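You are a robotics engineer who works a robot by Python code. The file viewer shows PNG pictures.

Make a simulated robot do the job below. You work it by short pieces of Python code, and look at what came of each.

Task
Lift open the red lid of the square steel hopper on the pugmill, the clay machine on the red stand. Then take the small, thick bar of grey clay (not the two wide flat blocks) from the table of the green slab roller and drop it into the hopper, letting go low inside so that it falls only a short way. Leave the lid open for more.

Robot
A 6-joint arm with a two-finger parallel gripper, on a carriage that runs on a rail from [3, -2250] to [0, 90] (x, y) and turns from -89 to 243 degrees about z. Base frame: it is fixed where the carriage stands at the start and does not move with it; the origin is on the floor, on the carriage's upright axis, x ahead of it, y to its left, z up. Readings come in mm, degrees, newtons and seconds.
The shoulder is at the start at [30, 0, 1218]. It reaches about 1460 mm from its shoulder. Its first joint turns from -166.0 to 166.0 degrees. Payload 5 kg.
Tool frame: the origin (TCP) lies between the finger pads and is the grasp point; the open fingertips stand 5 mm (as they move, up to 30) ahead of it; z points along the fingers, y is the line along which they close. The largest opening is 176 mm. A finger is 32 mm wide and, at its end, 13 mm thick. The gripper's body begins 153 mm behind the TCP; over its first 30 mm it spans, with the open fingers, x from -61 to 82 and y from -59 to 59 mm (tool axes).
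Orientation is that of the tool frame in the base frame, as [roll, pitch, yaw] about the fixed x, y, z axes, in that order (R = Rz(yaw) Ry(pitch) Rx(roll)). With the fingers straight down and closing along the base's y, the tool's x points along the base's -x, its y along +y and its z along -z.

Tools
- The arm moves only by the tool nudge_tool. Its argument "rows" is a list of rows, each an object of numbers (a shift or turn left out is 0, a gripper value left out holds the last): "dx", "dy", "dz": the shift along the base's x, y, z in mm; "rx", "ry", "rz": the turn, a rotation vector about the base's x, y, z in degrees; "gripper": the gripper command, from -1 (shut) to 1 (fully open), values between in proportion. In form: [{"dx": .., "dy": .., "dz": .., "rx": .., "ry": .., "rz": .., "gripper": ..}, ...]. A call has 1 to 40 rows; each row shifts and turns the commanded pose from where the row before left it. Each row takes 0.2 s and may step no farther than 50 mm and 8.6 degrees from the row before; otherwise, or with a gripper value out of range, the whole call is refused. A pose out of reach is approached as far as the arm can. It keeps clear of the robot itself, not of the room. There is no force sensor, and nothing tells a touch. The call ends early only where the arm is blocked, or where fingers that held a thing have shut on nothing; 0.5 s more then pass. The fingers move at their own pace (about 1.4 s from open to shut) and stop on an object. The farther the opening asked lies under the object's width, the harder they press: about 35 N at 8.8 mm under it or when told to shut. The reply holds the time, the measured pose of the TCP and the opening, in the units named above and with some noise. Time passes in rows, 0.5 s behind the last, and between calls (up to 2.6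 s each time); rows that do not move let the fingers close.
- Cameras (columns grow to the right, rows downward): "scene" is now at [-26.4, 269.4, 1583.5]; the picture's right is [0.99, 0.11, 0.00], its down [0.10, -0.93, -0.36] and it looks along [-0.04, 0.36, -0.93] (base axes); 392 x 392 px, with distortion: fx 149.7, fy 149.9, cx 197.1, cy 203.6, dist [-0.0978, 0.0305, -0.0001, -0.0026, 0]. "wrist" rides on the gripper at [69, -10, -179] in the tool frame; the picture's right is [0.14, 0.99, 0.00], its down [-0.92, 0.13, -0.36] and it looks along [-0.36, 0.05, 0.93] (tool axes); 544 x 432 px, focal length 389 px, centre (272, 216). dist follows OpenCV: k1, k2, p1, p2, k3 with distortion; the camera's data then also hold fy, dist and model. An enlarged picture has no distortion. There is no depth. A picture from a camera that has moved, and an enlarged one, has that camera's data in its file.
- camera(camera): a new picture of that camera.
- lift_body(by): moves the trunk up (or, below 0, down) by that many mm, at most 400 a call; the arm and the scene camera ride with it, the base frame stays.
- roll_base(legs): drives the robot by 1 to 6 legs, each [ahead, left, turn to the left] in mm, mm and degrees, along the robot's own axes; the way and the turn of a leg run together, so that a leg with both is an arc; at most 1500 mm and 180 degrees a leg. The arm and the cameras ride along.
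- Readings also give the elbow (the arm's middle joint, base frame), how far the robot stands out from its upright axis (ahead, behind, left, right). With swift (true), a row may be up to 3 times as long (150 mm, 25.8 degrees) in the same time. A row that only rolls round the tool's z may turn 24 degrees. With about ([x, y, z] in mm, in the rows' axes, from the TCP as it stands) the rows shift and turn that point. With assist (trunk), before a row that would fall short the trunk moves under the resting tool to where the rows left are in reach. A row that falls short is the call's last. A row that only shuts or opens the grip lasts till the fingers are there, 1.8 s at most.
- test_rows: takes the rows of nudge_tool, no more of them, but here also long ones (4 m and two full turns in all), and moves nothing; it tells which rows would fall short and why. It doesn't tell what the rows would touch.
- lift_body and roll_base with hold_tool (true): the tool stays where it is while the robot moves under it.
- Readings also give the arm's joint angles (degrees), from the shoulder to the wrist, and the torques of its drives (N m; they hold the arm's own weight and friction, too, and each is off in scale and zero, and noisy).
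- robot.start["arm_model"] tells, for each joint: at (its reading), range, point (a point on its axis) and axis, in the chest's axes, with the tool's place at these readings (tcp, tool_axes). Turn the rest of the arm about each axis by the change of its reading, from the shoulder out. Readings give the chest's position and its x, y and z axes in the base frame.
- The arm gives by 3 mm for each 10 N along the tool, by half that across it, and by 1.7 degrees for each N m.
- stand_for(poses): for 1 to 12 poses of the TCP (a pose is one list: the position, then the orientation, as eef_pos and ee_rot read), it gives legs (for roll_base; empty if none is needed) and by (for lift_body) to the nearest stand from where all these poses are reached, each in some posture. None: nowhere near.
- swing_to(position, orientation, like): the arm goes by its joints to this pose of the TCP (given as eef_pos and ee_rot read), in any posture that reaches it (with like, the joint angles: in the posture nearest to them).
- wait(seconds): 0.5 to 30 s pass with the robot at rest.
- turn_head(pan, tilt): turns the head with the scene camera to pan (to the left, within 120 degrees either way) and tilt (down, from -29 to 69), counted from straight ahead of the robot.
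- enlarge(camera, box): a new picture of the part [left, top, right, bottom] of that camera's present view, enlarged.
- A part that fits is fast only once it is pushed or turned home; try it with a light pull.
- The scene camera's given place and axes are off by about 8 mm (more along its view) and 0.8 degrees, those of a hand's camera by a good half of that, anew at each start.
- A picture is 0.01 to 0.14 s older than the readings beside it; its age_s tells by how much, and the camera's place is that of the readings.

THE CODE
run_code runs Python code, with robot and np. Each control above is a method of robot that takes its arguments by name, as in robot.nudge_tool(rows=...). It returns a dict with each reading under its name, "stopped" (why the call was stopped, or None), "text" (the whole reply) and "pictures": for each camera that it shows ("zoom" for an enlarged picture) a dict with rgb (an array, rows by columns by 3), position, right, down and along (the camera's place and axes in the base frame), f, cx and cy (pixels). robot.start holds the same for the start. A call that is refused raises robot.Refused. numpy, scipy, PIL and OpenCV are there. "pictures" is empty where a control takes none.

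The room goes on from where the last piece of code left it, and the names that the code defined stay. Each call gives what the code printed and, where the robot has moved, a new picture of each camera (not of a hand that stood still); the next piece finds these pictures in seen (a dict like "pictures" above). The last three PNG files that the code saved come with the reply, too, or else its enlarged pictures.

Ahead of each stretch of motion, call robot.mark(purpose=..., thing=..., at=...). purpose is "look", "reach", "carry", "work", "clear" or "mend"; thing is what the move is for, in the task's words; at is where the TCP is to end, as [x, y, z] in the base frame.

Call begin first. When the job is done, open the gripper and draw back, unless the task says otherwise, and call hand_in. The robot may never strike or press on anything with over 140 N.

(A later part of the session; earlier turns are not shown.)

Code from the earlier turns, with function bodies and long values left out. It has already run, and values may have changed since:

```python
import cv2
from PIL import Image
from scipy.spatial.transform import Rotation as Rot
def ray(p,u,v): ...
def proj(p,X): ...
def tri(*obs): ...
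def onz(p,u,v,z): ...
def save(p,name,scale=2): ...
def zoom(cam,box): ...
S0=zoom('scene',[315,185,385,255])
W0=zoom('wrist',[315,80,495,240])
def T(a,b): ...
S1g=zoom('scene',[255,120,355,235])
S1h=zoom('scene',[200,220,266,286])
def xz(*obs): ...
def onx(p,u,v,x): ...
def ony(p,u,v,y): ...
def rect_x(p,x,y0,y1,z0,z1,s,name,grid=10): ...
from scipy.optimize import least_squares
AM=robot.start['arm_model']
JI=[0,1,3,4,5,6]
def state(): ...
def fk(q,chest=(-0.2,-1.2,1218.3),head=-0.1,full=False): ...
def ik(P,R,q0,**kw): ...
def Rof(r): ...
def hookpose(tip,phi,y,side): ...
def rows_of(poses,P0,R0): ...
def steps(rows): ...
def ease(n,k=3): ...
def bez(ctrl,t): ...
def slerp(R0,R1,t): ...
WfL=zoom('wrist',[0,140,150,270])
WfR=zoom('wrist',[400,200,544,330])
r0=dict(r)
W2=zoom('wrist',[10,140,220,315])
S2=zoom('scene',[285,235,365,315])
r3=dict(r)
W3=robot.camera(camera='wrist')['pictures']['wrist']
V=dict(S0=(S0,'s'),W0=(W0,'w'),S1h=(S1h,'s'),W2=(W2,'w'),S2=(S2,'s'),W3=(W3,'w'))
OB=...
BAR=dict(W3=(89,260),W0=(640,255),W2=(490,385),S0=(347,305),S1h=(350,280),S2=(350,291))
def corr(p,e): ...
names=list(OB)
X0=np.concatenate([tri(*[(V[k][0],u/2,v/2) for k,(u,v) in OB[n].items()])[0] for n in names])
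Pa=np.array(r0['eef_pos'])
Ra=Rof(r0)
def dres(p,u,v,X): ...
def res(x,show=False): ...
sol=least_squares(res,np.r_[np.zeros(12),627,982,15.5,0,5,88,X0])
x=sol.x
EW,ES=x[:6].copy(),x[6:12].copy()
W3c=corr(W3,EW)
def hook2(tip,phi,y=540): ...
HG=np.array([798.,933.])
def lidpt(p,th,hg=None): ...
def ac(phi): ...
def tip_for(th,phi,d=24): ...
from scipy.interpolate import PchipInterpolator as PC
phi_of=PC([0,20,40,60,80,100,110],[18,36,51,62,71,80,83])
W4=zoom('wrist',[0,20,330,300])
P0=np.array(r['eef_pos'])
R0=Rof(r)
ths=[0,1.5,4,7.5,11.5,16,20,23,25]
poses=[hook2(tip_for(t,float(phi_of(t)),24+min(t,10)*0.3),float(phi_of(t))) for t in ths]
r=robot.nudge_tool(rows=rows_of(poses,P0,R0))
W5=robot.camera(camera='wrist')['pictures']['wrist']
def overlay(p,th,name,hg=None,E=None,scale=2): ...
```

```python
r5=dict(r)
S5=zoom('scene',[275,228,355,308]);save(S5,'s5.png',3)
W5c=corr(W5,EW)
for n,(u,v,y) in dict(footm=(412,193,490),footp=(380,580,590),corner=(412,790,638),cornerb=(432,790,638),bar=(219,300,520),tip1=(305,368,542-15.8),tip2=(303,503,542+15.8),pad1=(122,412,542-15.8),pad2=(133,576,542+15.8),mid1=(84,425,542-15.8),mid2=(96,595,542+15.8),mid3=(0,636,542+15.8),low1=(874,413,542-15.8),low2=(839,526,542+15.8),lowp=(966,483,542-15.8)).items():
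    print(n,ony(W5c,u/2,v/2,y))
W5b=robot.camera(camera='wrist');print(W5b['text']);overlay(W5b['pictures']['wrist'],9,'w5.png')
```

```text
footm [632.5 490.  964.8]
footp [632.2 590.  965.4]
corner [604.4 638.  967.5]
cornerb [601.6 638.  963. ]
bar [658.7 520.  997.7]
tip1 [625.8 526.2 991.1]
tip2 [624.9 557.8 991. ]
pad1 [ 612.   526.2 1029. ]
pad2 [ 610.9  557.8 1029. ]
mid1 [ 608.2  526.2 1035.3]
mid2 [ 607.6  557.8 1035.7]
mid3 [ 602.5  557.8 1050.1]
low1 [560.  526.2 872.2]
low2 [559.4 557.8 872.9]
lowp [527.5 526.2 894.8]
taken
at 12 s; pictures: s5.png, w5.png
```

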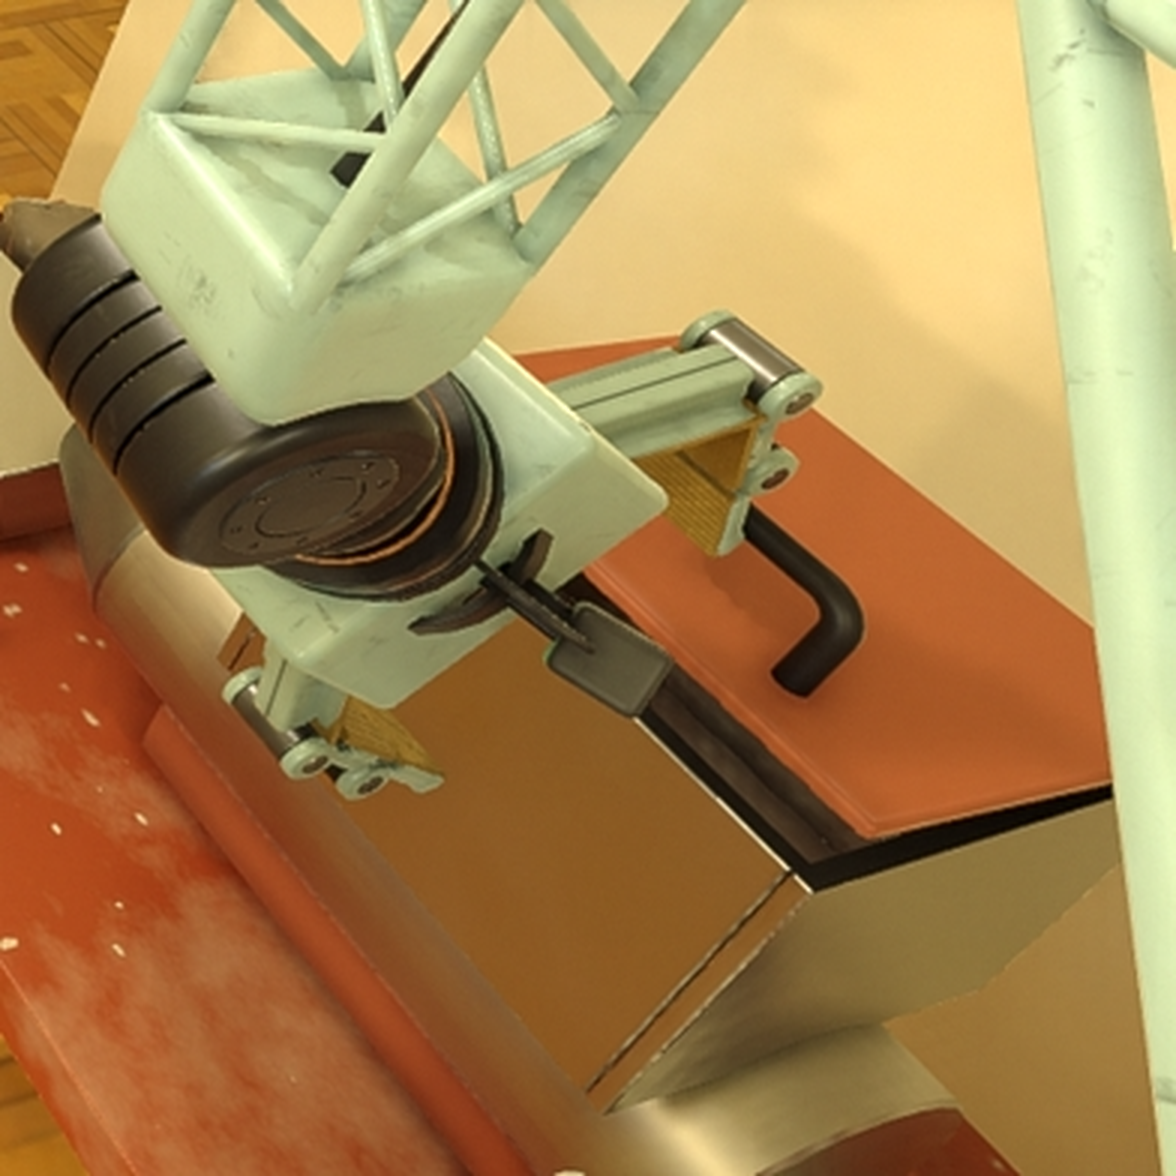

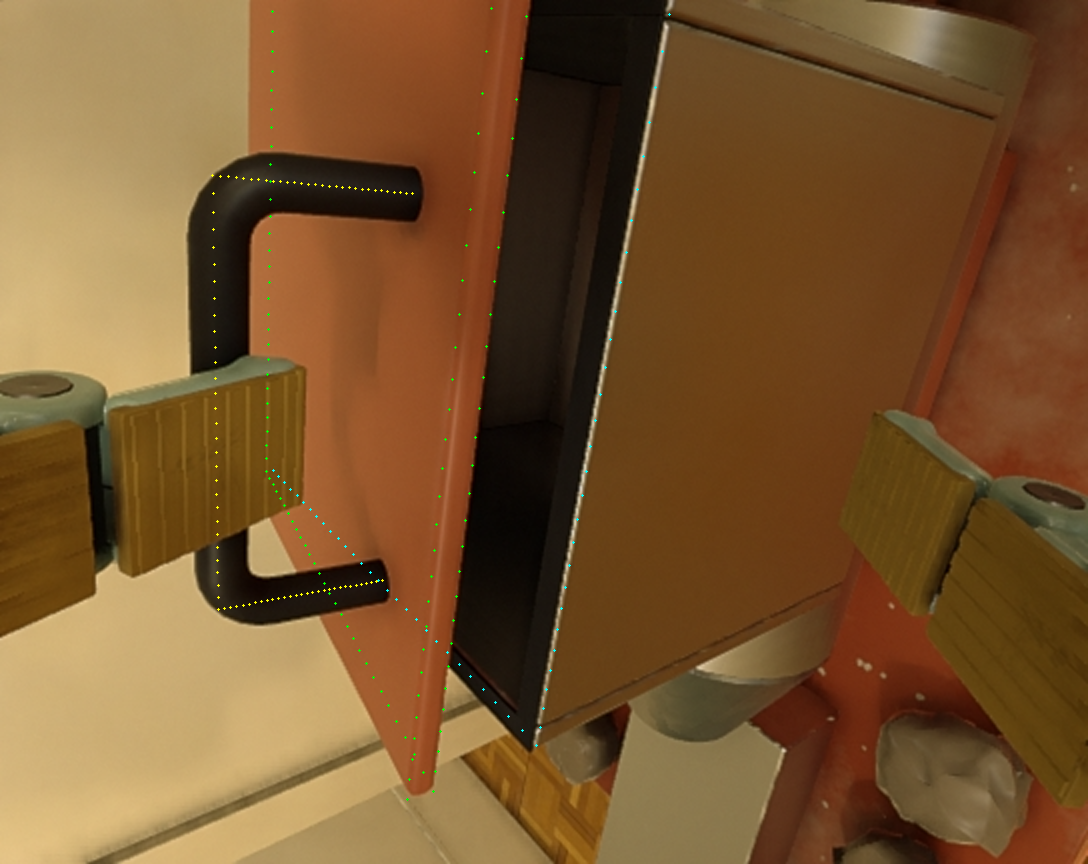

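```python
def j1pose(j1,phi,y=540):
    a,c=ac(phi);return hook2(np.array(j1)+94*a-17*c,phi,y)
Pc,Rc=poses[-1]   # last commanded
a,c=ac(40.05);j1=Pc[[0,2]]+89.8*c+4*a-94*a+17*c;print(j1)
poses=[j1pose(j1+np.array([-3,-10])*t,40.05-4*t) for t in (0.25,0.6,0.9,1)]
robot.mark(purpose='mend',thing='red lid of the hopper',at=[float(v) for v in poses[-1][0].round()])
r=robot.nudge_tool(rows=rows_of(poses,Pc,Rc));print(r['text'],poses[-1][0])
r6=dict(r)
W6=robot.camera(camera='wrist')['pictures']['wrist'];overlay(W6,9,'w6.png')
```

```text
[ 607.6 1083. ]
time_s: 13.2
eef_pos: [610.7, 541.9, 935.8]
ee_rot: [-124.8, -0.3, -89.9]
gripper_width: 172.5
joint angles: [-25.2, 50.8, 0.0, 124.8, -117.9, 52.8, 84.9]
joint torques: [3.08, -42.34, 0.3, -13.63, -0.48, 4.35, 0.26]
elbow: [298.9, 475.3, 1595.3]
joints allow a turn about the tool's z of: [80.0, -250.0]
trunk travel left (down, up): [-185.0, 165.0]
robot x, y, heading: [3.9, -2.1, 33.8]
stands out: [838.0, 1493.0, 415.0, 2135.0]
chest position: [-0.6, -1.1, 1218.3]
chest axes: [[0.8299, 0.5579, 0.0003], [-0.5579, 0.8299, -0.0003], [-0.0004, 0.0001, 1.0]]
head pan, tilt: [42.0, 32.1] [614.5 540.  933.7]
at 13 s; pictures: scene, wrist, w6.png
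```

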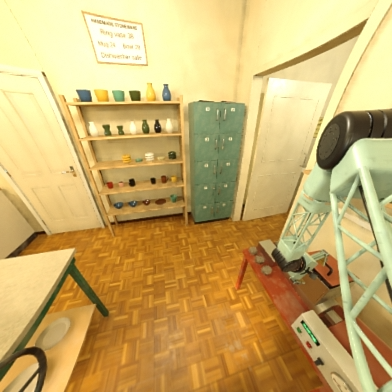

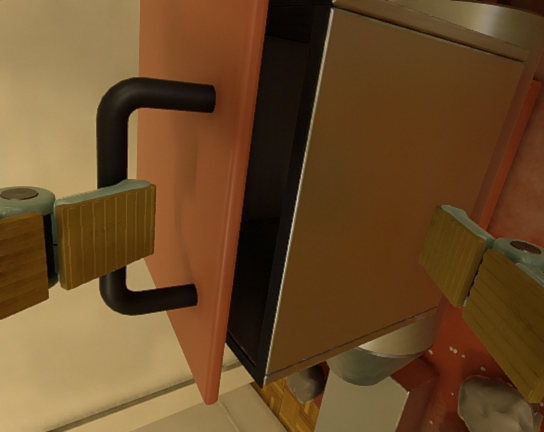

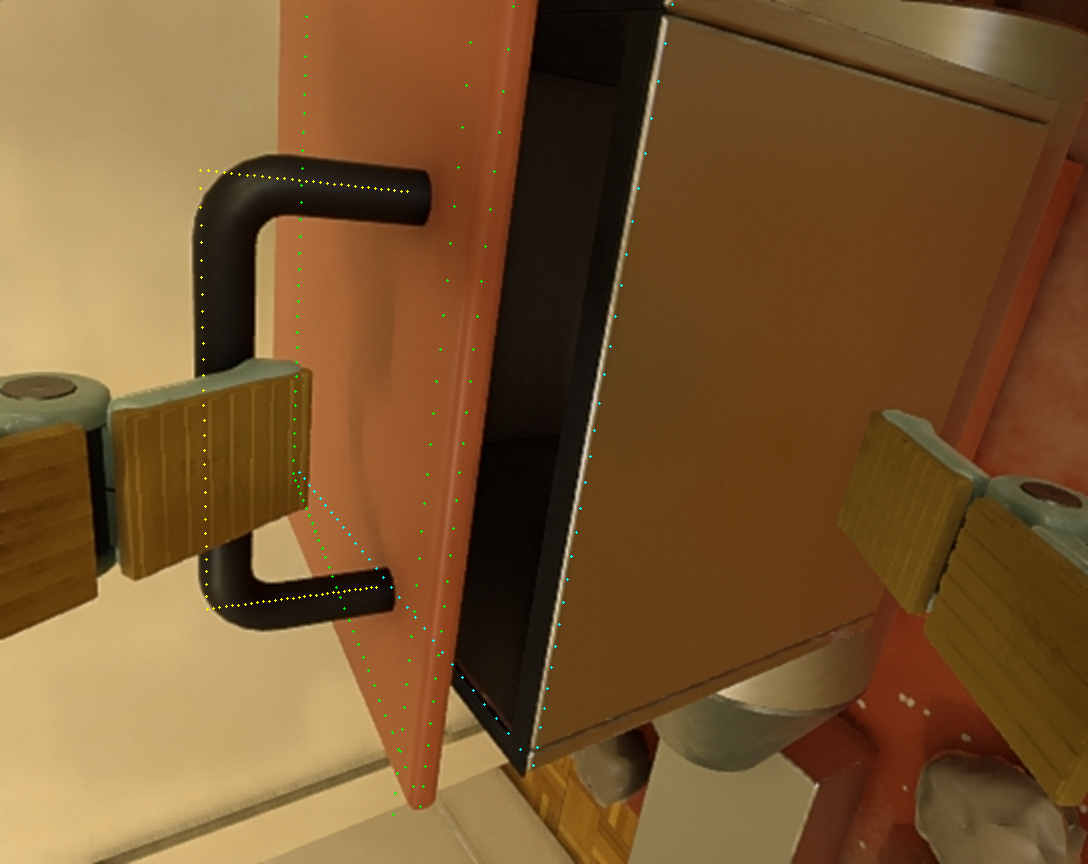

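```python
DATA=[([-28.2,18.4,94.5,0,67,28.2],[-0.14,-30.98,-29.22,-0.13,0.115,0.27],-0.1),
([-28.3,18.4,94.5,-0.2,67.1,28.3],[0.2,-30.98,-29.48,-0.15,0.24,0.22],33.8),
([-34.9,65.7,126.4,-114.2,76.6,101.6],[-0.37,-42.21,2.17,0.45,3.47,0.25],33.8),
([-28.8,66.4,121.8,-119.2,75.8,97.6],[-0.79,-44.0,-1.37,0.41,3.42,0.39],33.8)]
def frames(q,head,chest=(-0.2,-1.2,1218.3)):
    Tm=np.eye(4);Tm[:3,:3]=Rot.from_euler('z',head,degrees=True).as_matrix();Tm[:3,3]=chest;pts=[];axs=[]
    for k,i in enumerate(JI):
        ax=np.array(AM['axis'][i]);ax=ax/np.linalg.norm(ax);p=np.array(AM['point'][i])
        pts.append(Tm[:3,:3]@p+Tm[:3,3]);axs.append(Tm[:3,:3]@ax)
        R=Rot.from_rotvec(ax*np.radians(q[k]-AM['at'][i])).as_matrix()
        M=np.eye(4);M[:3,:3]=R;M[:3,3]=p-R@p;Tm=Tm@M
    return np.array(pts)/1000,np.array(axs)
def greg(q,head):
    p,a=frames(q,head);up=np.array([0,0,1.]);M=np.zeros((6,4))
    for k in range(6):
        if k<=4: M[k,0]=a[k]@np.cross(a[5],up)
        if k<=2: M[k,1]=a[k]@np.cross(p[4]-p[2],up)
        if k<=1: M[k,2]=a[k]@np.cross(p[2]-p[1],up)
    return M[:,:3]
np.set_printoptions(precision=2)
for q,t,h in DATA: print(greg(q,h)[1:5].round(2).tolist(),t)
A=np.vstack([greg(q,h) for q,t,h in DATA]);b=np.concatenate([t for q,t,h in DATA]);g=np.linalg.lstsq(A,b,rcond=None)[0];print(g,(b-A@g).reshape(-1,6))
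def force(rr,X):
    q=np.array(rr['joint angles'])[JI];h=rr['robot x, y, heading'][2];t=np.array(rr['joint torques'])[JI]-greg(q,h)@g
    p,a=frames(q,h);J=np.array([np.cross(a[k],np.array(X)/1000-p[k]) for k in range(6)])
    w=np.array([1,0.5,1,3,3,3]);F=np.linalg.lstsq(J*w[:,None],t*w,rcond=None)[0];return F,t,t-J@F
print(force(r5,[633,540,1003]));print(force(r6,[631,540,998]))
```

```text
[[-0.0, -0.45, -0.25], [-0.0, -0.45, 0.0], [-0.0, 0.0, 0.0], [-0.0, 0.0, 0.0]] [-0.14, -30.98, -29.22, -0.13, 0.115, 0.27]
[[-0.0, -0.45, -0.25], [-0.0, -0.45, 0.0], [-0.0, 0.0, 0.0], [-0.0, 0.0, 0.0]] [0.2, -30.98, -29.48, -0.15, 0.24, 0.22]
[[-0.34, 0.05, -0.61], [-0.34, 0.05, 0.0], [0.19, 0.0, 0.0], [0.93, 0.0, 0.0]] [-0.37, -42.21, 2.17, 0.45, 3.47, 0.25]
[[-0.43, 0.02, -0.61], [-0.43, 0.02, 0.0], [0.12, 0.0, 0.0], [0.94, 0.0, 0.0]] [-0.79, -44.0, -1.37, 0.41, 3.42, 0.39]
[ 4.77 48.63 65.7 ] [[-0.14  7.23 -7.29 -0.13  0.12  0.27]
 [ 0.2   7.22 -7.55 -0.14  0.24  0.22]
 [-0.37 -3.12  1.15 -0.44 -0.97  0.25]
 [-0.79 -2.73 -0.39 -0.17 -1.08  0.39]]
(array([9.39, 3.94, 3.1 ]), array([ 1.74, -3.53, -7.8 , -0.78,  2.02,  0.17]), array([-0.79,  0.64, -1.92,  0.52, -0.09,  0.41]))
(array([11.6 ,  3.3 , -2.28]), array([ 3.08, -1.46, -7.69, -0.22,  0.46,  0.26]), array([-1.  , -1.26, -2.97,  0.78, -0.3 ,  0.46]))
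at 13 s; pictures: none, as the robot has not moved
```

```python
def force(rr,X):
    q=np.array(rr['joint angles'])[JI];h=rr['robot x, y, heading'][2];G=greg(q,h)
    t0=np.array([-0.25,0,3.55*G[2,0]+64.3*G[2,1]-0.4,3.55*G[3,0]-0.13,3.52*G[4,0]+0.16,0.28])
    t=np.array(rr['joint torques'])[JI]-t0
    p,a=frames(q,h);J=np.array([np.cross(a[k],np.array(X)/1000-p[k]) for k in range(6)])
    w=np.array([1,0,0.6,3,3,3]);F=np.linalg.lstsq(J*w[:,None],t*w,rcond=None)[0];return F,(t-J@F)*(w>0)
print(force(r5,[633,540,1003]));print(force(r6,[631,540,998]))
W6c=corr(W6,EW)
for n,(u,v,y) in dict(footm=(420,197,490),footp=(386,589,590),corner=(412,806,638),tip1=(311,371,542-15.8),tip2=(308,507,542+15.8),pad1=(126,415,542-15.8),pad2=(137,579,542+15.8)).items():
    print(n,ony(W6c,u/2,v/2,y))
```

```text
(array([6.62, 2.16, 6.95]), array([-0.17, -0.  , -1.27,  0.14, -0.03,  0.02]))
(array([8.62, 1.28, 1.06]), array([-0.41, -0.  , -2.99,  0.31, -0.07,  0.06]))
footm [623.5 490.  966.2]
footp [630.1 590.  963.2]
corner [602.5 638.  964.7]
tip1 [622.6 526.2 988. ]
tip2 [622.5 557.8 987.6]
pad1 [ 606.2  526.2 1024.4]
pad2 [ 606.3  557.8 1024. ]
at 13 s; pictures: none, as the robot has not moved
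```

```python
np.set_printoptions(precision=1)
Pc,Rc=poses[-1]
def bent(th,phi,d,bend=30.5,y=540):
    a,c=ac(phi);tip=tip_for(th,phi+bend,d)
    t=tip+17*a-48.7*c
    return np.array([t[0],y,t[1]]),hook2(tip,phi)[1]
phiB=PC([9,14,25,35,45,60,75],[35.5,34.5,38.5,46,51,61,70]);dB=PC([9,14,25,45,75],[17,18,20,22,22])
for th in range(10,76,5):
    ph=float(phiB(th));P,R=bent(th,ph,float(dB(th)));a,c=ac(ph);t=P[[0,2]]
    print(th,round(ph,1),P,'low',t+6*a-85.3*c,t+6*a-98*c,t-38*a-102*c)
print(Pc)
poses=[bent(t,float(phiB(t)),float(dB(t))) for t in (11,13,15.5,18.5,21.5,24,26,27)]
robot.mark(purpose='work',thing='red lid of the hopper',at=[790,540,1050])
r=robot.nudge_tool(rows=rows_of(poses,Pc,Rc));print(r['text'],poses[-1][0]);Pc,Rc=poses[-1]
r7=dict(r);print(force(r,[660,540,1045]))
W7=robot.camera(camera='wrist')['pictures']['wrist'];overlay(W7,27,'w7.png')
S7=zoom('scene',[285,215,365,295]);save(S7,'s7.png',2)
```

```text
10 35.2 [611.6 540.  933.3] low [567.3 860.1] [560.  849.8] [521.8 871.8]
15 34.6 [619.7 540.  945.6] low [576.2 871.9] [569.  861.4] [530.5 883.1]
20 36.0 [626.2 540.  958.1] low [580.8 885.6] [573.4 875.3] [535.4 898. ]
25 38.5 [632.4 540.  970.7] low [584.  900.2] [576.1 890.2] [539.2 914.5]
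30 42.1 [638.1 540.  983.3] low [585.3 916. ] [576.8 906.6] [541.5 933.1]
35 46.0 [644.5 540.  995.6] low [587.3 932. ] [578.1 923.2] [544.7 952.1]
40 48.5 [ 653.5  540.  1006.2] low [593.5 945.3] [584.  936.9] [551.9 967.2]
45 51.0 [ 663.4  540.  1016.2] low [600.9 957.8] [591.  949.8] [560.2 981.5]
50 54.1 [ 673.3  540.  1025.9] low [607.6 971.1] [597.3 963.6] [568.3 996.9]
55 57.6 [ 683.5  540.  1034.9] low [614.7 984.2] [603.9 977.4] [ 577.  1012.4]
60 61.0 [ 694.5  540.  1042.8] low [622.8 996.2] [611.7 990. ] [ 586.8 1026.6]
65 64.1 [ 706.3  540.  1049.3] low [ 632.2 1006.6] [ 620.7 1001.1] [ 597.9 1038.9]
70 67.1 [ 718.6  540.  1054.5] low [ 642.3 1015.8] [ 630.6 1010.9] [ 609.8 1049.9]
75 70.0 [ 731.3  540.  1058.5] low [ 653.2 1023.6] [ 641.2 1019.3] [ 622.4 1059.3]
[614.5 540.  933.7]
time_s: 15.2
eef_pos: [630.8, 541.5, 977.0]
ee_rot: [-128.8, -0.4, -89.9]
gripper_width: 171.5
joint angles: [-22.7, 45.8, 0.0, 123.3, -114.7, 45.9, 76.7]
joint torques: [4.91, -41.02, 1.35, -15.17, -0.15, 4.98, 0.38]
elbow: [296.5, 431.3, 1637.7]
joints allow a turn about the tool's z of: [90.0, -250.0]
trunk travel left (down, up): [-185.0, 165.0]
robot x, y, heading: [3.9, -2.0, 33.8]
stands out: [852.0, 1493.0, 415.0, 2135.0]
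chest position: [-0.7, -1.0, 1218.3]
chest axes: [[0.8298, 0.558, 0.0004], [-0.558, 0.8298, -0.0004], [-0.0005, 0.0001, 1.0]]
head pan, tilt: [42.0, 32.1] [634.9 540.  975.7]
(array([ 8. , -1.9,  3.4]), array([-0.3, -0. , -2. ,  0.2, -0. , -0. ]))
at 15 s; pictures: scene, wrist, w7.png, s7.png
```

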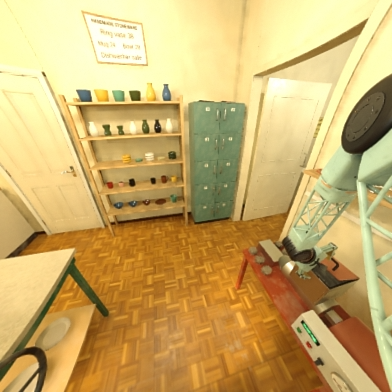

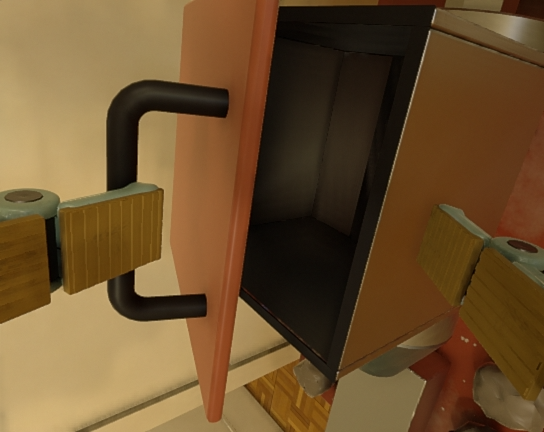

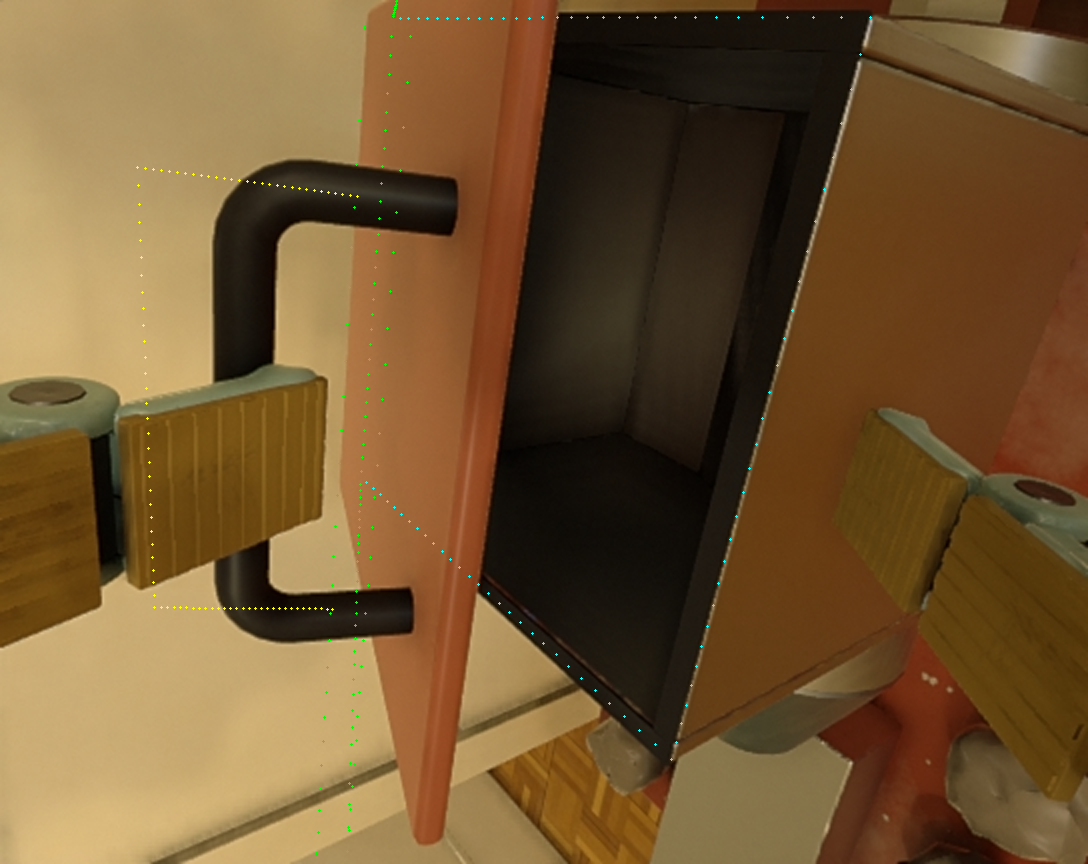

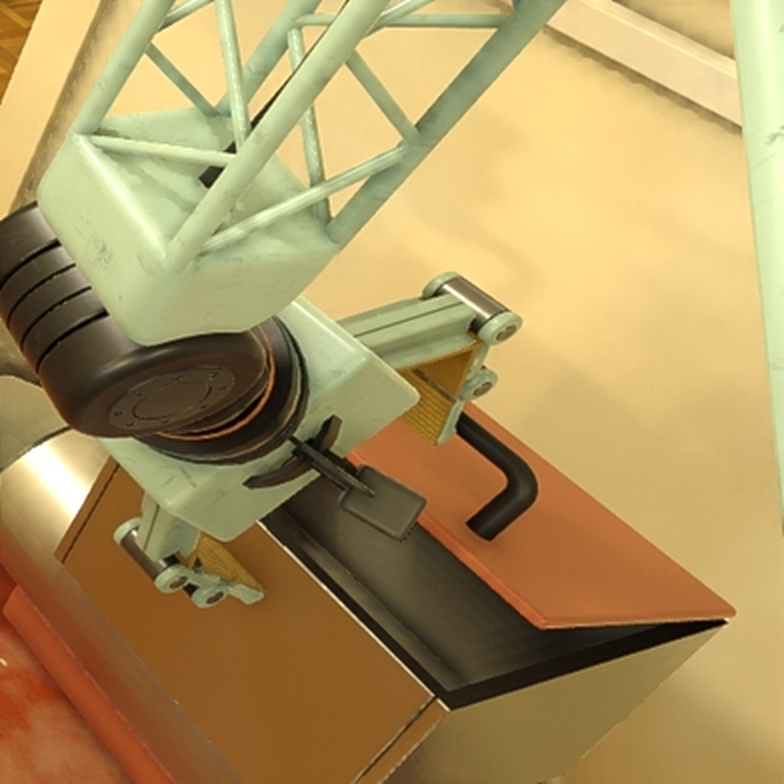

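```python
W7c=corr(W7,EW)
def fit_lid(obs,hg0=None,free=False):
    def f(x):
        hg=x[1:3] if free else HG;out=[]
        for p,u,v,(px,py,pz) in obs:
            q=lidpt((px,pz),x[0],hg)
            if py is None:
                o,d=ray(p,u,v);nn=np.array([d[2],-d[0]]);nn/=np.linalg.norm(nn);out.append([nn@(q-o[[0,2]])])
            else: out.append(dres(p,u,v,np.array([q[0],py,q[1]])))
        out.append((x[1:3]-HG)/5)
        return np.concatenate(out)
    s=least_squares(f,np.r_[30,HG]);return s.x,s.fun
S7c=corr(S7,ES)
obs=[(W7c,447/2,207/2,(628.7,490,938.7)),(W7c,405/2,610/2,(628.7,590,938.7)),(W7c,416/2,841/2,(599.5,637.5,938.4)),(W7c,244/2,300/2,(629,None,979.5)),(S7c,542/2,626/2,(599.8,441.7,937.9)),(S7c,736/2,612/2,(797.5,441.7,936.5)),(S7c,481/2,530/2,(628.7,490,938.7)),(S7c,490/2,446/2,(629,None,979.5))]
print(fit_lid(obs));print(fit_lid(obs,free=True))
def fit_finger(p,rr,tip1,tip2,pad1,pad2):
    # free rigid pose of the distal pad in the x-z plane; y free too
    def f(x):
        a,c=ac(x[2]);o=[]
        for (u,v),s,l in [(tip1,-1,0),(tip2,1,0),(pad1,-1,40),(pad2,1,40)]:
            q=x[:2]-l*a;o.append(dres(p,u/2,v/2,np.array([q[0],x[3]+s*15.8,q[1]]))/0.3)
        o.append([(x[3]-rr['eef_pos'][1])/0.7])
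        return np.concatenate(o)
    s=least_squares(f,[650,1030,70,540]);return s.x,round(s.cost,1)
for p,rr,pts,th in [(W5c,r5,[(305,368),(303,503),(122,412),(133,576)],9),(W6c,r6,[(311,371),(308,507),(126,415),(137,579)],7.7),(W7c,r7,[(327,379),(321,517),(132,421),(141,588)],fit_lid(obs)[0][0])]:
    x,cst=fit_finger(p,rr,*pts);a,c=ac(x[2]);e=lidpt((629,979.5),th)-x[:2];ph=-90-rr['ee_rot'][0];a0,c0=ac(ph);t=x[:2]-np.array(rr['eef_pos'])[[0,2]]
    print(x,cst,'d,perp',round(-e@a,1),round(e@c,1),'bend',round(x[2]-ph,1),'tip in tool',round(t@a0,1),round(t@c0,1))
S7z=zoom('scene',[318,240,348,270]);save(S7z,'s7z.png',2)
```

```text
(array([ 20.2, 798. , 933. ]), array([-0.1,  1.6,  0.1, -1.2,  1.6,  0.3, -0.2,  0.2,  0.1,  0.2,  0.6, -4. , -0.5, -0.2,  1.5,  0.1, -0.8,  1.2, -0.5, -0.8,  0. ,  0. ]))
(array([ 19.7, 803.3, 933.6]), array([-0.1,  1.5,  0.2, -1. ,  1.6,  0.5, -0. ,  0.3,  0.5, -0. ,  0.6, -3.7, -0.4,  0.1,  0. ,  0.1, -0.7,  1.2, -0.4, -0.7,  1.1,  0.1]))
[624.1 991.6  70.1 541.5] 1.4 d,perp 8.1 18.1 bend 30.5 tip in tool -17.6 48.2
[622.7 987.7  65.8 542. ] 0.9 d,perp 7.0 18.6 bend 31.0 tip in tool -19.8 49.5
[ 639.3 1024.1   73.1  540.9] 0.7 d,perp 5.8 18.7 bend 34.3 tip in tool -22.9 42.1
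at 15 s; pictures: s7z.png
```

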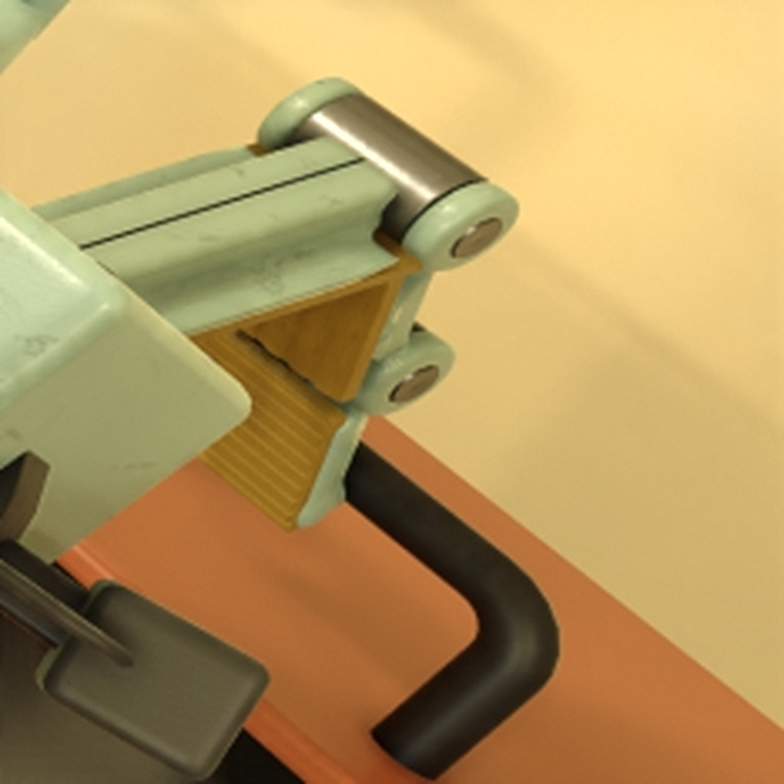

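```python
HG=np.array([801.,933.])
def arcpose(al,D,phi):
    return j1pose(HG+D*np.array([-np.cos(np.radians(al)),np.sin(np.radians(al))]),phi)
phiA=PC([47.6,52,58,65,70],[39.8,41,45.5,47.5,49])
als=[48.6,50.2,52.5,55.2,58,61,64,66.8,68.8,70]
poses=[arcpose(al,247.2,float(phiA(al))) for al in als]
for al,(P,R) in zip(als,poses):
    a,c=ac(float(phiA(al)));t=P[[0,2]];print(al,P,'low',t+6*a-84.5*c,t+6*a-98*c,t-38*a-102*c)
r=robot.nudge_tool(rows=rows_of(poses,Pc,Rc));print(r['text'],poses[-1][0]);Pc,Rc=poses[-1]
r8=dict(r);print(force(r,[720,540,1090]))
W8=robot.camera(camera='wrist')['pictures']['wrist'];overlay(W8,50,'w8.png')
S8=zoom('scene',[285,205,365,285]);save(S8,'s8.png',2)
```

```text
48.6 [638.  540.  978.8] low [588.3 910.1] [579.7 899.8] [543.4 924.9]
50.2 [642.2 540.  983.3] low [592.1 915. ] [583.3 904.7] [547.2 930.1]
52.5 [647.8 540.  989.5] low [596.6 922. ] [587.7 911.8] [552.  937.8]
55.2 [651.9 540.  996.6] low [598.2 931. ] [588.9 921.2] [554.2 948.6]
58 [ 656.9  540.  1003.6] low [600.8 940.1] [591.2 930.6] [557.5 959.2]
61 [ 665.7  540.  1010.4] low [608.5 947.9] [598.7 938.6] [565.5 967.7]
64 [ 675.4  540.  1016.6] low [617.4 954.8] [607.5 945.6] [574.7 975.2]
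66.8 [ 684.4  540.  1021.9] low [625.6 960.9] [615.5 951.9] [583.1 981.9]
68.8 [ 690.9  540.  1025.3] low [631.5 965. ] [621.3 956.1] [589.3 986.5]
70 [ 694.9  540.  1027.3] low [635.1 967.3] [624.9 958.5] [593.  989.1]
time_s: 17.7
eef_pos: [689.4, 543.3, 1034.8]
ee_rot: [-137.3, -0.1, -89.9]
gripper_width: 169.7
joint angles: [-16.2, 39.8, 0.0, 115.8, -100.0, 31.9, 52.8]
joint torques: [5.12, -33.79, 1.02, -19.48, -0.78, 1.91, 0.13]
elbow: [314.3, 364.1, 1688.0]
joints allow a turn about the tool's z of: [120.0, -220.0]
trunk travel left (down, up): [-185.0, 165.0]
robot x, y, heading: [3.9, -2.1, 33.8]
stands out: [904.0, 1492.0, 415.0, 2135.0]
chest position: [0.3, -0.3, 1218.1]
chest axes: [[0.83, 0.5578, 0.0009], [-0.5578, 0.83, -0.0003], [-0.0009, -0.0003, 1.0]]
head pan, tilt: [42.0, 32.1] [ 694.9  540.  1027.3]
(array([11.1,  0.6, -8.4]), array([-0.1, -0. , -1.2,  0.2, -0. , -0.1]))
at 18 s; pictures: scene, wrist, w8.png, s8.png
```

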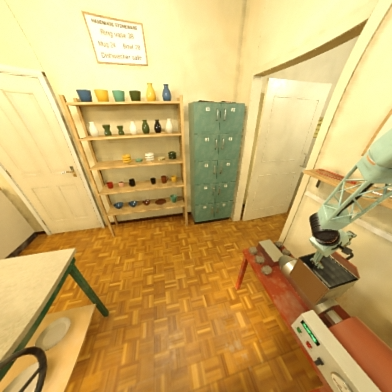

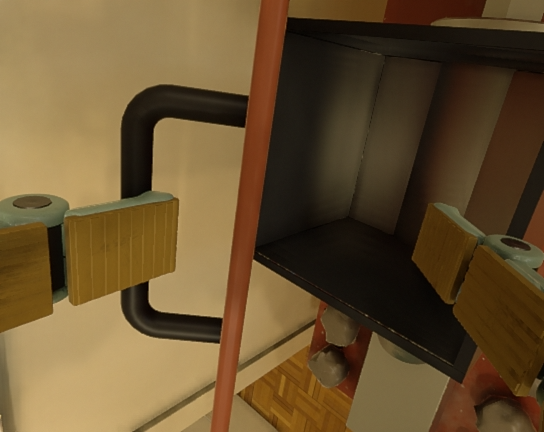

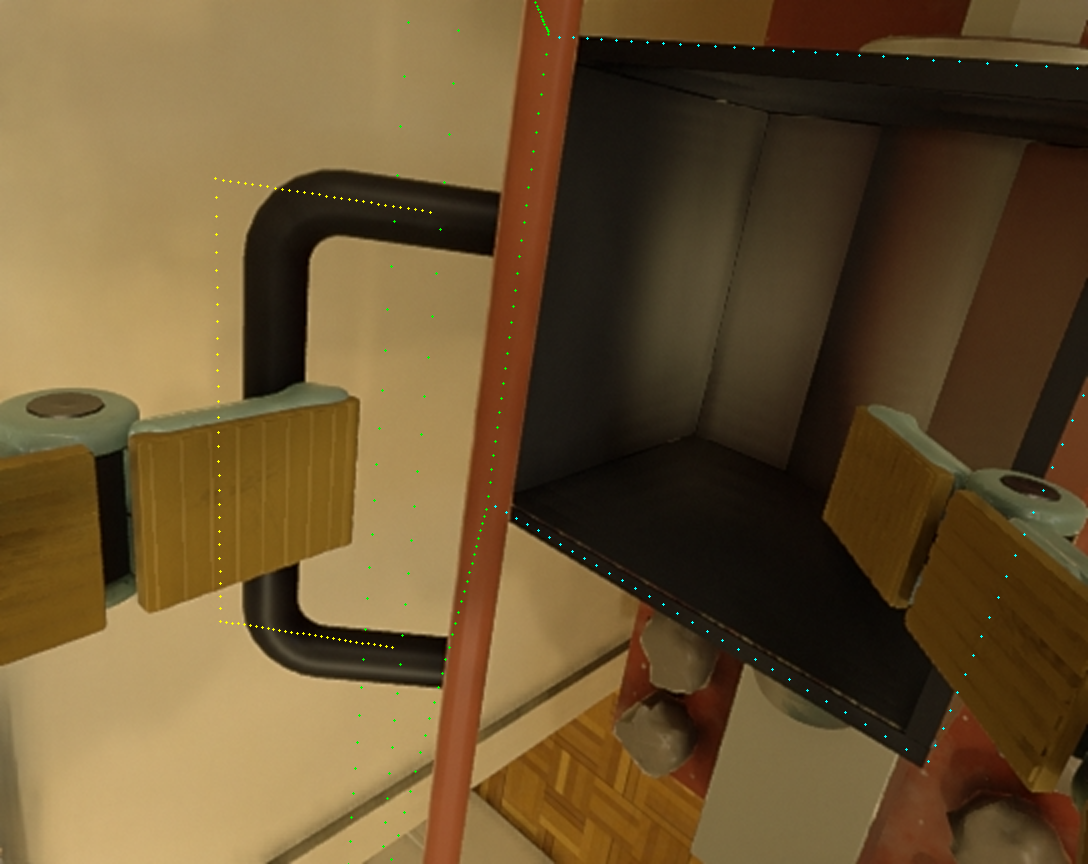

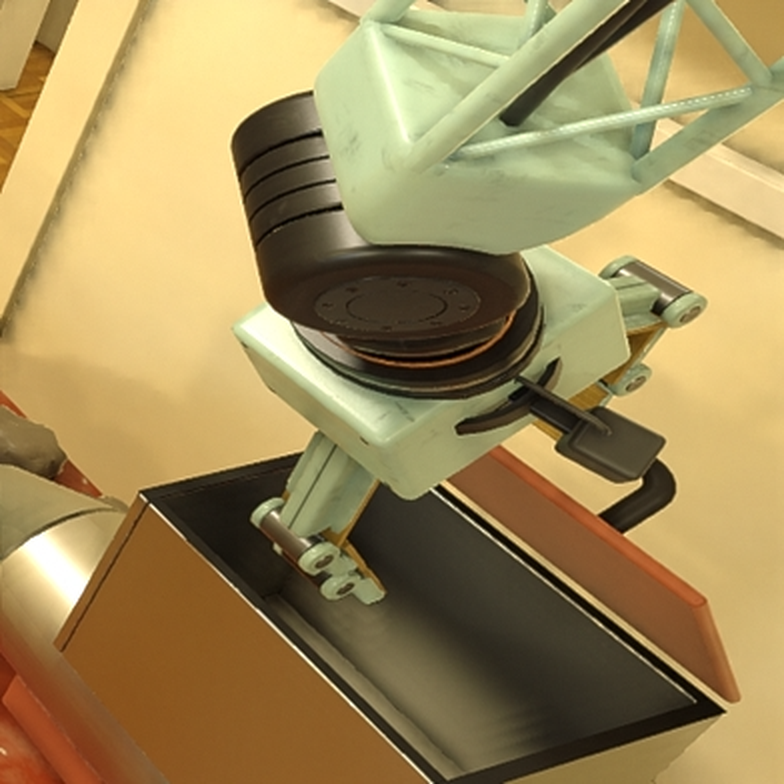

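```python
W8c=corr(W8,EW);S8c=corr(S8,ES)
obs=[(W8c,276/2,310/2,(629,None,979.5)),(W8c,494/2,280/2,(599.8,None,938.4)),(W8c,543/2,280/2,(599.8,None,931.9)),(S8c,708/2,601/2,(599.8,441.7,937.9)),(S8c,741/2,698/2,(797.5,441.7,936.5))]
print(fit_lid(obs));print(fit_lid(obs,free=True))
def report(p,rr,pts,th):
    x,cst=fit_finger(p,rr,*pts);a,c=ac(x[2]);e=lidpt((629,979.5),th)-x[:2];ph=-90-rr['ee_rot'][0];a0,c0=ac(ph);t=x[:2]-np.array(rr['eef_pos'])[[0,2]]
    j=np.array(rr['eef_pos'])[[0,2]]-90*a0+106.8*c0;dj=j-HG;bb=lidpt((629,979.5),th)-np.array(rr['eef_pos'])[[0,2]]
    print(x,cst,'d,perp',round(-e@a,1),round(e@c,1),'bend',round(x[2]-ph,1),'tip in tool',round(t@a0,1),round(t@c0,1),'bar in tool',round(bb@a0,1),round(bb@c0,1),'D',round(np.linalg.norm(dj),1),'alpha',round(np.degrees(np.arctan2(dj[1],-dj[0])),1),'j1-bar',round(np.linalg.norm(j-lidpt((629,979.5),th)),1))
report(W5c,r5,[(305,368),(303,503),(122,412),(133,576)],8.8)
report(W7c,r7,[(327,379),(321,517),(132,421),(141,588)],19.9)
report(W8c,r8,[(359,399),(351,543),(138,437),(150,611)],fit_lid(obs)[0][0])
```

```text
(array([ 45.3, 801. , 933. ]), array([ 1. ,  0.6, -0.5, -0.1, -0.8, -0.4, -0.3,  2.2,  0.2,  0. ,  0. ]))
(array([ 44.7, 804. , 932.8]), array([ 0.5,  0.7, -0.3,  0. , -0.8, -0.2,  0.1,  0.1,  0.1,  0.6, -0. ]))
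[624.1 991.6  70.1 541.5] 1.4 d,perp 8.0 17.9 bend 30.5 tip in tool -17.6 48.2 bar in tool -15.4 67.7 D 246.3 alpha 37.5 j1-bar 84.2
[ 639.3 1024.1   73.1  540.9] 0.7 d,perp 6.1 18.3 bend 34.3 tip in tool -22.9 42.1 bar in tool -17.6 60.6 D 252.6 alpha 46.6 j1-bar 85.9
[ 694.5 1082.1   90.1  541.5] 5.7 d,perp 6.0 18.6 bend 42.8 tip in tool -31.3 35.8 bar in tool -23.0 53.5 D 258.1 alpha 68.6 j1-bar 85.6
at 18 s; pictures: none, as the robot has not moved
```

```python
HG=np.array([803.5,933.])
DA=PC([69.5,72.5,77,85,95],[248,256,261,262,260]);phiA=PC([69.5,77,85,95],[49,55.5,63,72.5])
als=[70.2,71.3,72.8,74.7,77,79.6,82.3,85,87.7,90.3,92.6,94.2,95]
poses=[arcpose(al,float(DA(al)),float(phiA(al))) for al in als]
r=robot.nudge_tool(rows=rows_of(poses,Pc,Rc));print(r['text'],poses[-1][0]);Pc,Rc=poses[-1]
r9=dict(r);print(force(r,[820,540,1110]))
W9=robot.camera(camera='wrist')['pictures']['wrist'];overlay(W9,85,'w9.png')
S9=zoom('scene',[292,170,392,290]);save(S9,'s9.png',2)
```

```text
time_s: 23.3
eef_pos: [752.2, 540.9, 1075.6]
ee_rot: [-161.9, 0.0, -89.3]
gripper_width: 177.3
joint angles: [-6.1, 39.4, 0.0, 95.2, -21.2, 33.0, -34.1]
joint torques: [0.32, -40.95, 0.74, -21.07, -0.33, 0.56, 0.4]
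elbow: [365.4, 303.2, 1691.3]
joints allow a turn about the tool's z of: [200.0, -130.0]
trunk travel left (down, up): [-185.0, 165.0]
robot x, y, heading: [3.9, -2.1, 33.8]
stands out: [1006.0, 1492.0, 414.0, 2135.0]
chest position: [0.5, -0.2, 1218.0]
chest axes: [[0.8299, 0.5578, 0.0], [-0.5578, 0.8299, 0.0001], [0.0, -0.0001, 1.0]]
head pan, tilt: [42.0, 32.1] [ 751.4  540.  1074.1]
(array([-1.1, -1.6, -4.4]), array([-0.1, -0. ,  0.5, -0.1, -0. ,  0. ]))
at 23 s; pictures: scene, wrist, w9.png, s9.png
```

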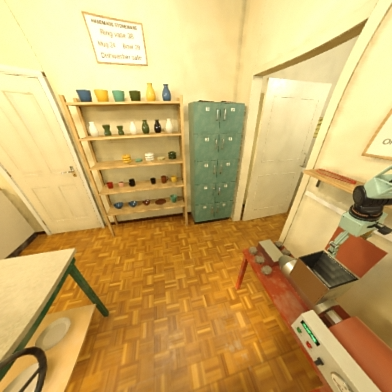

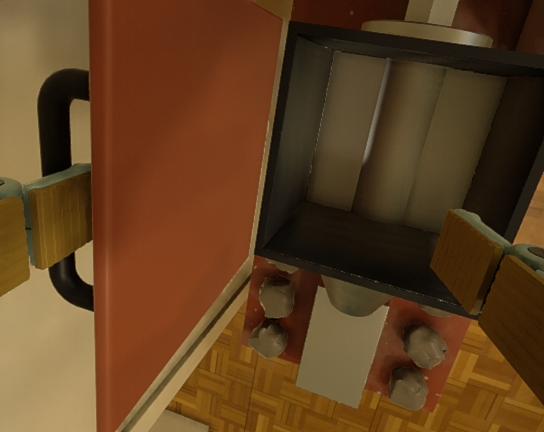

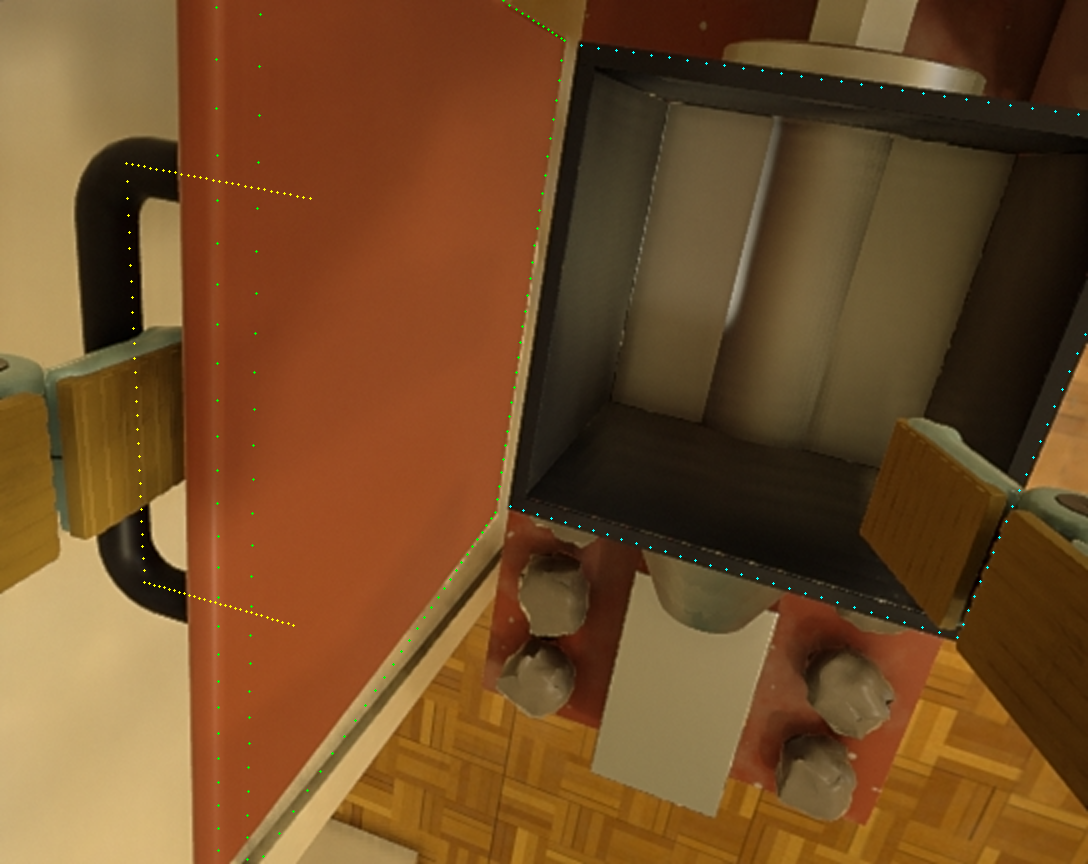

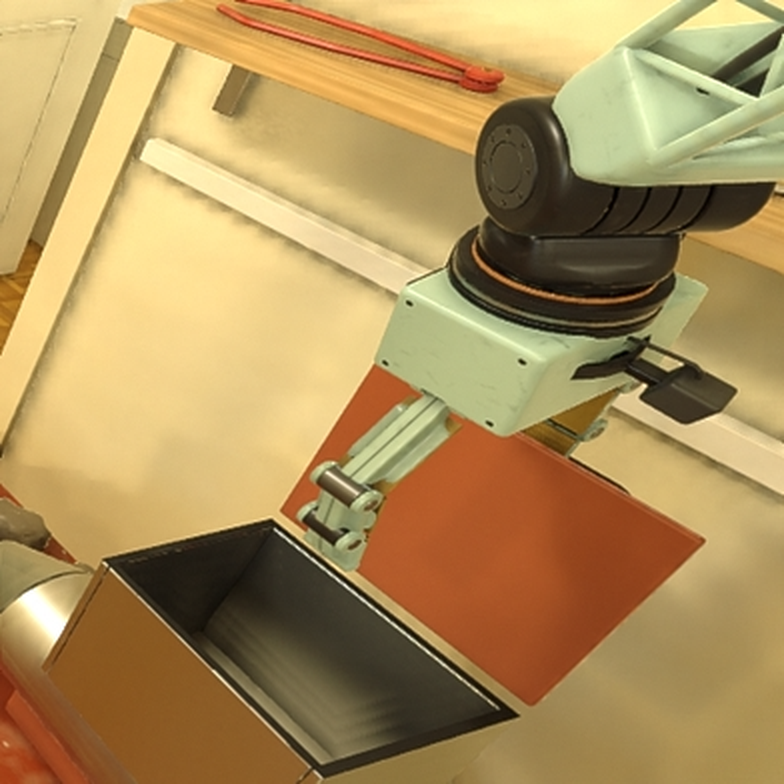

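```python
W9z=zoom('wrist',[240,10,544,330])
def bright(p,name,g=0.55,scale=2):
    im=(255*(np.array(p['rgb'],float)/255)**g).astype(np.uint8);save(dict(rgb=im),name,scale)
bright(W9z,'w9z.png')
poses=[arcpose(95+9*t,260-6.5*t,72.5+3.5*t) for t in ease(7,2)]
r=robot.nudge_tool(rows=rows_of(poses,Pc,Rc));print(r['text'],poses[-1][0]);Pc,Rc=poses[-1]
r10=dict(r);print(force(r,[870,540,1100]))
W10=robot.camera(camera='wrist')['pictures']['wrist'];overlay(W10,101,'w10.png')
S10=zoom('scene',[292,170,392,290]);save(S10,'s10.png',2)
```

```text
time_s: 25.2
eef_pos: [782.4, 542.0, 1067.0]
ee_rot: [-165.5, 0.1, -89.7]
gripper_width: 176.0
joint angles: [-3.9, 42.5, 0.0, 88.9, -14.1, 37.9, -42.2]
joint torques: [-0.71, -45.58, 1.12, -25.39, -0.3, -0.37, 0.32]
elbow: [396.9, 303.9, 1668.1]
joints allow a turn about the tool's z of: [210.0, -130.0]
trunk travel left (down, up): [-185.0, 165.0]
robot x, y, heading: [3.9, -2.0, 33.8]
stands out: [1043.0, 1492.0, 414.0, 2135.0]
chest position: [0.5, -0.1, 1218.0]
chest axes: [[0.8299, 0.5578, 0.0], [-0.5578, 0.8299, 0.0], [0.0, 0.0, 1.0]]
head pan, tilt: [42.0, 32.1] [ 783.   540.  1065.8]
(array([-0.3,  0.4, -1. ]), array([ 0.1, -0. , -0.2,  0.1, -0. ,  0.1]))
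at 25 s; pictures: scene, wrist, w9z.png, w10.png, s10.png
```

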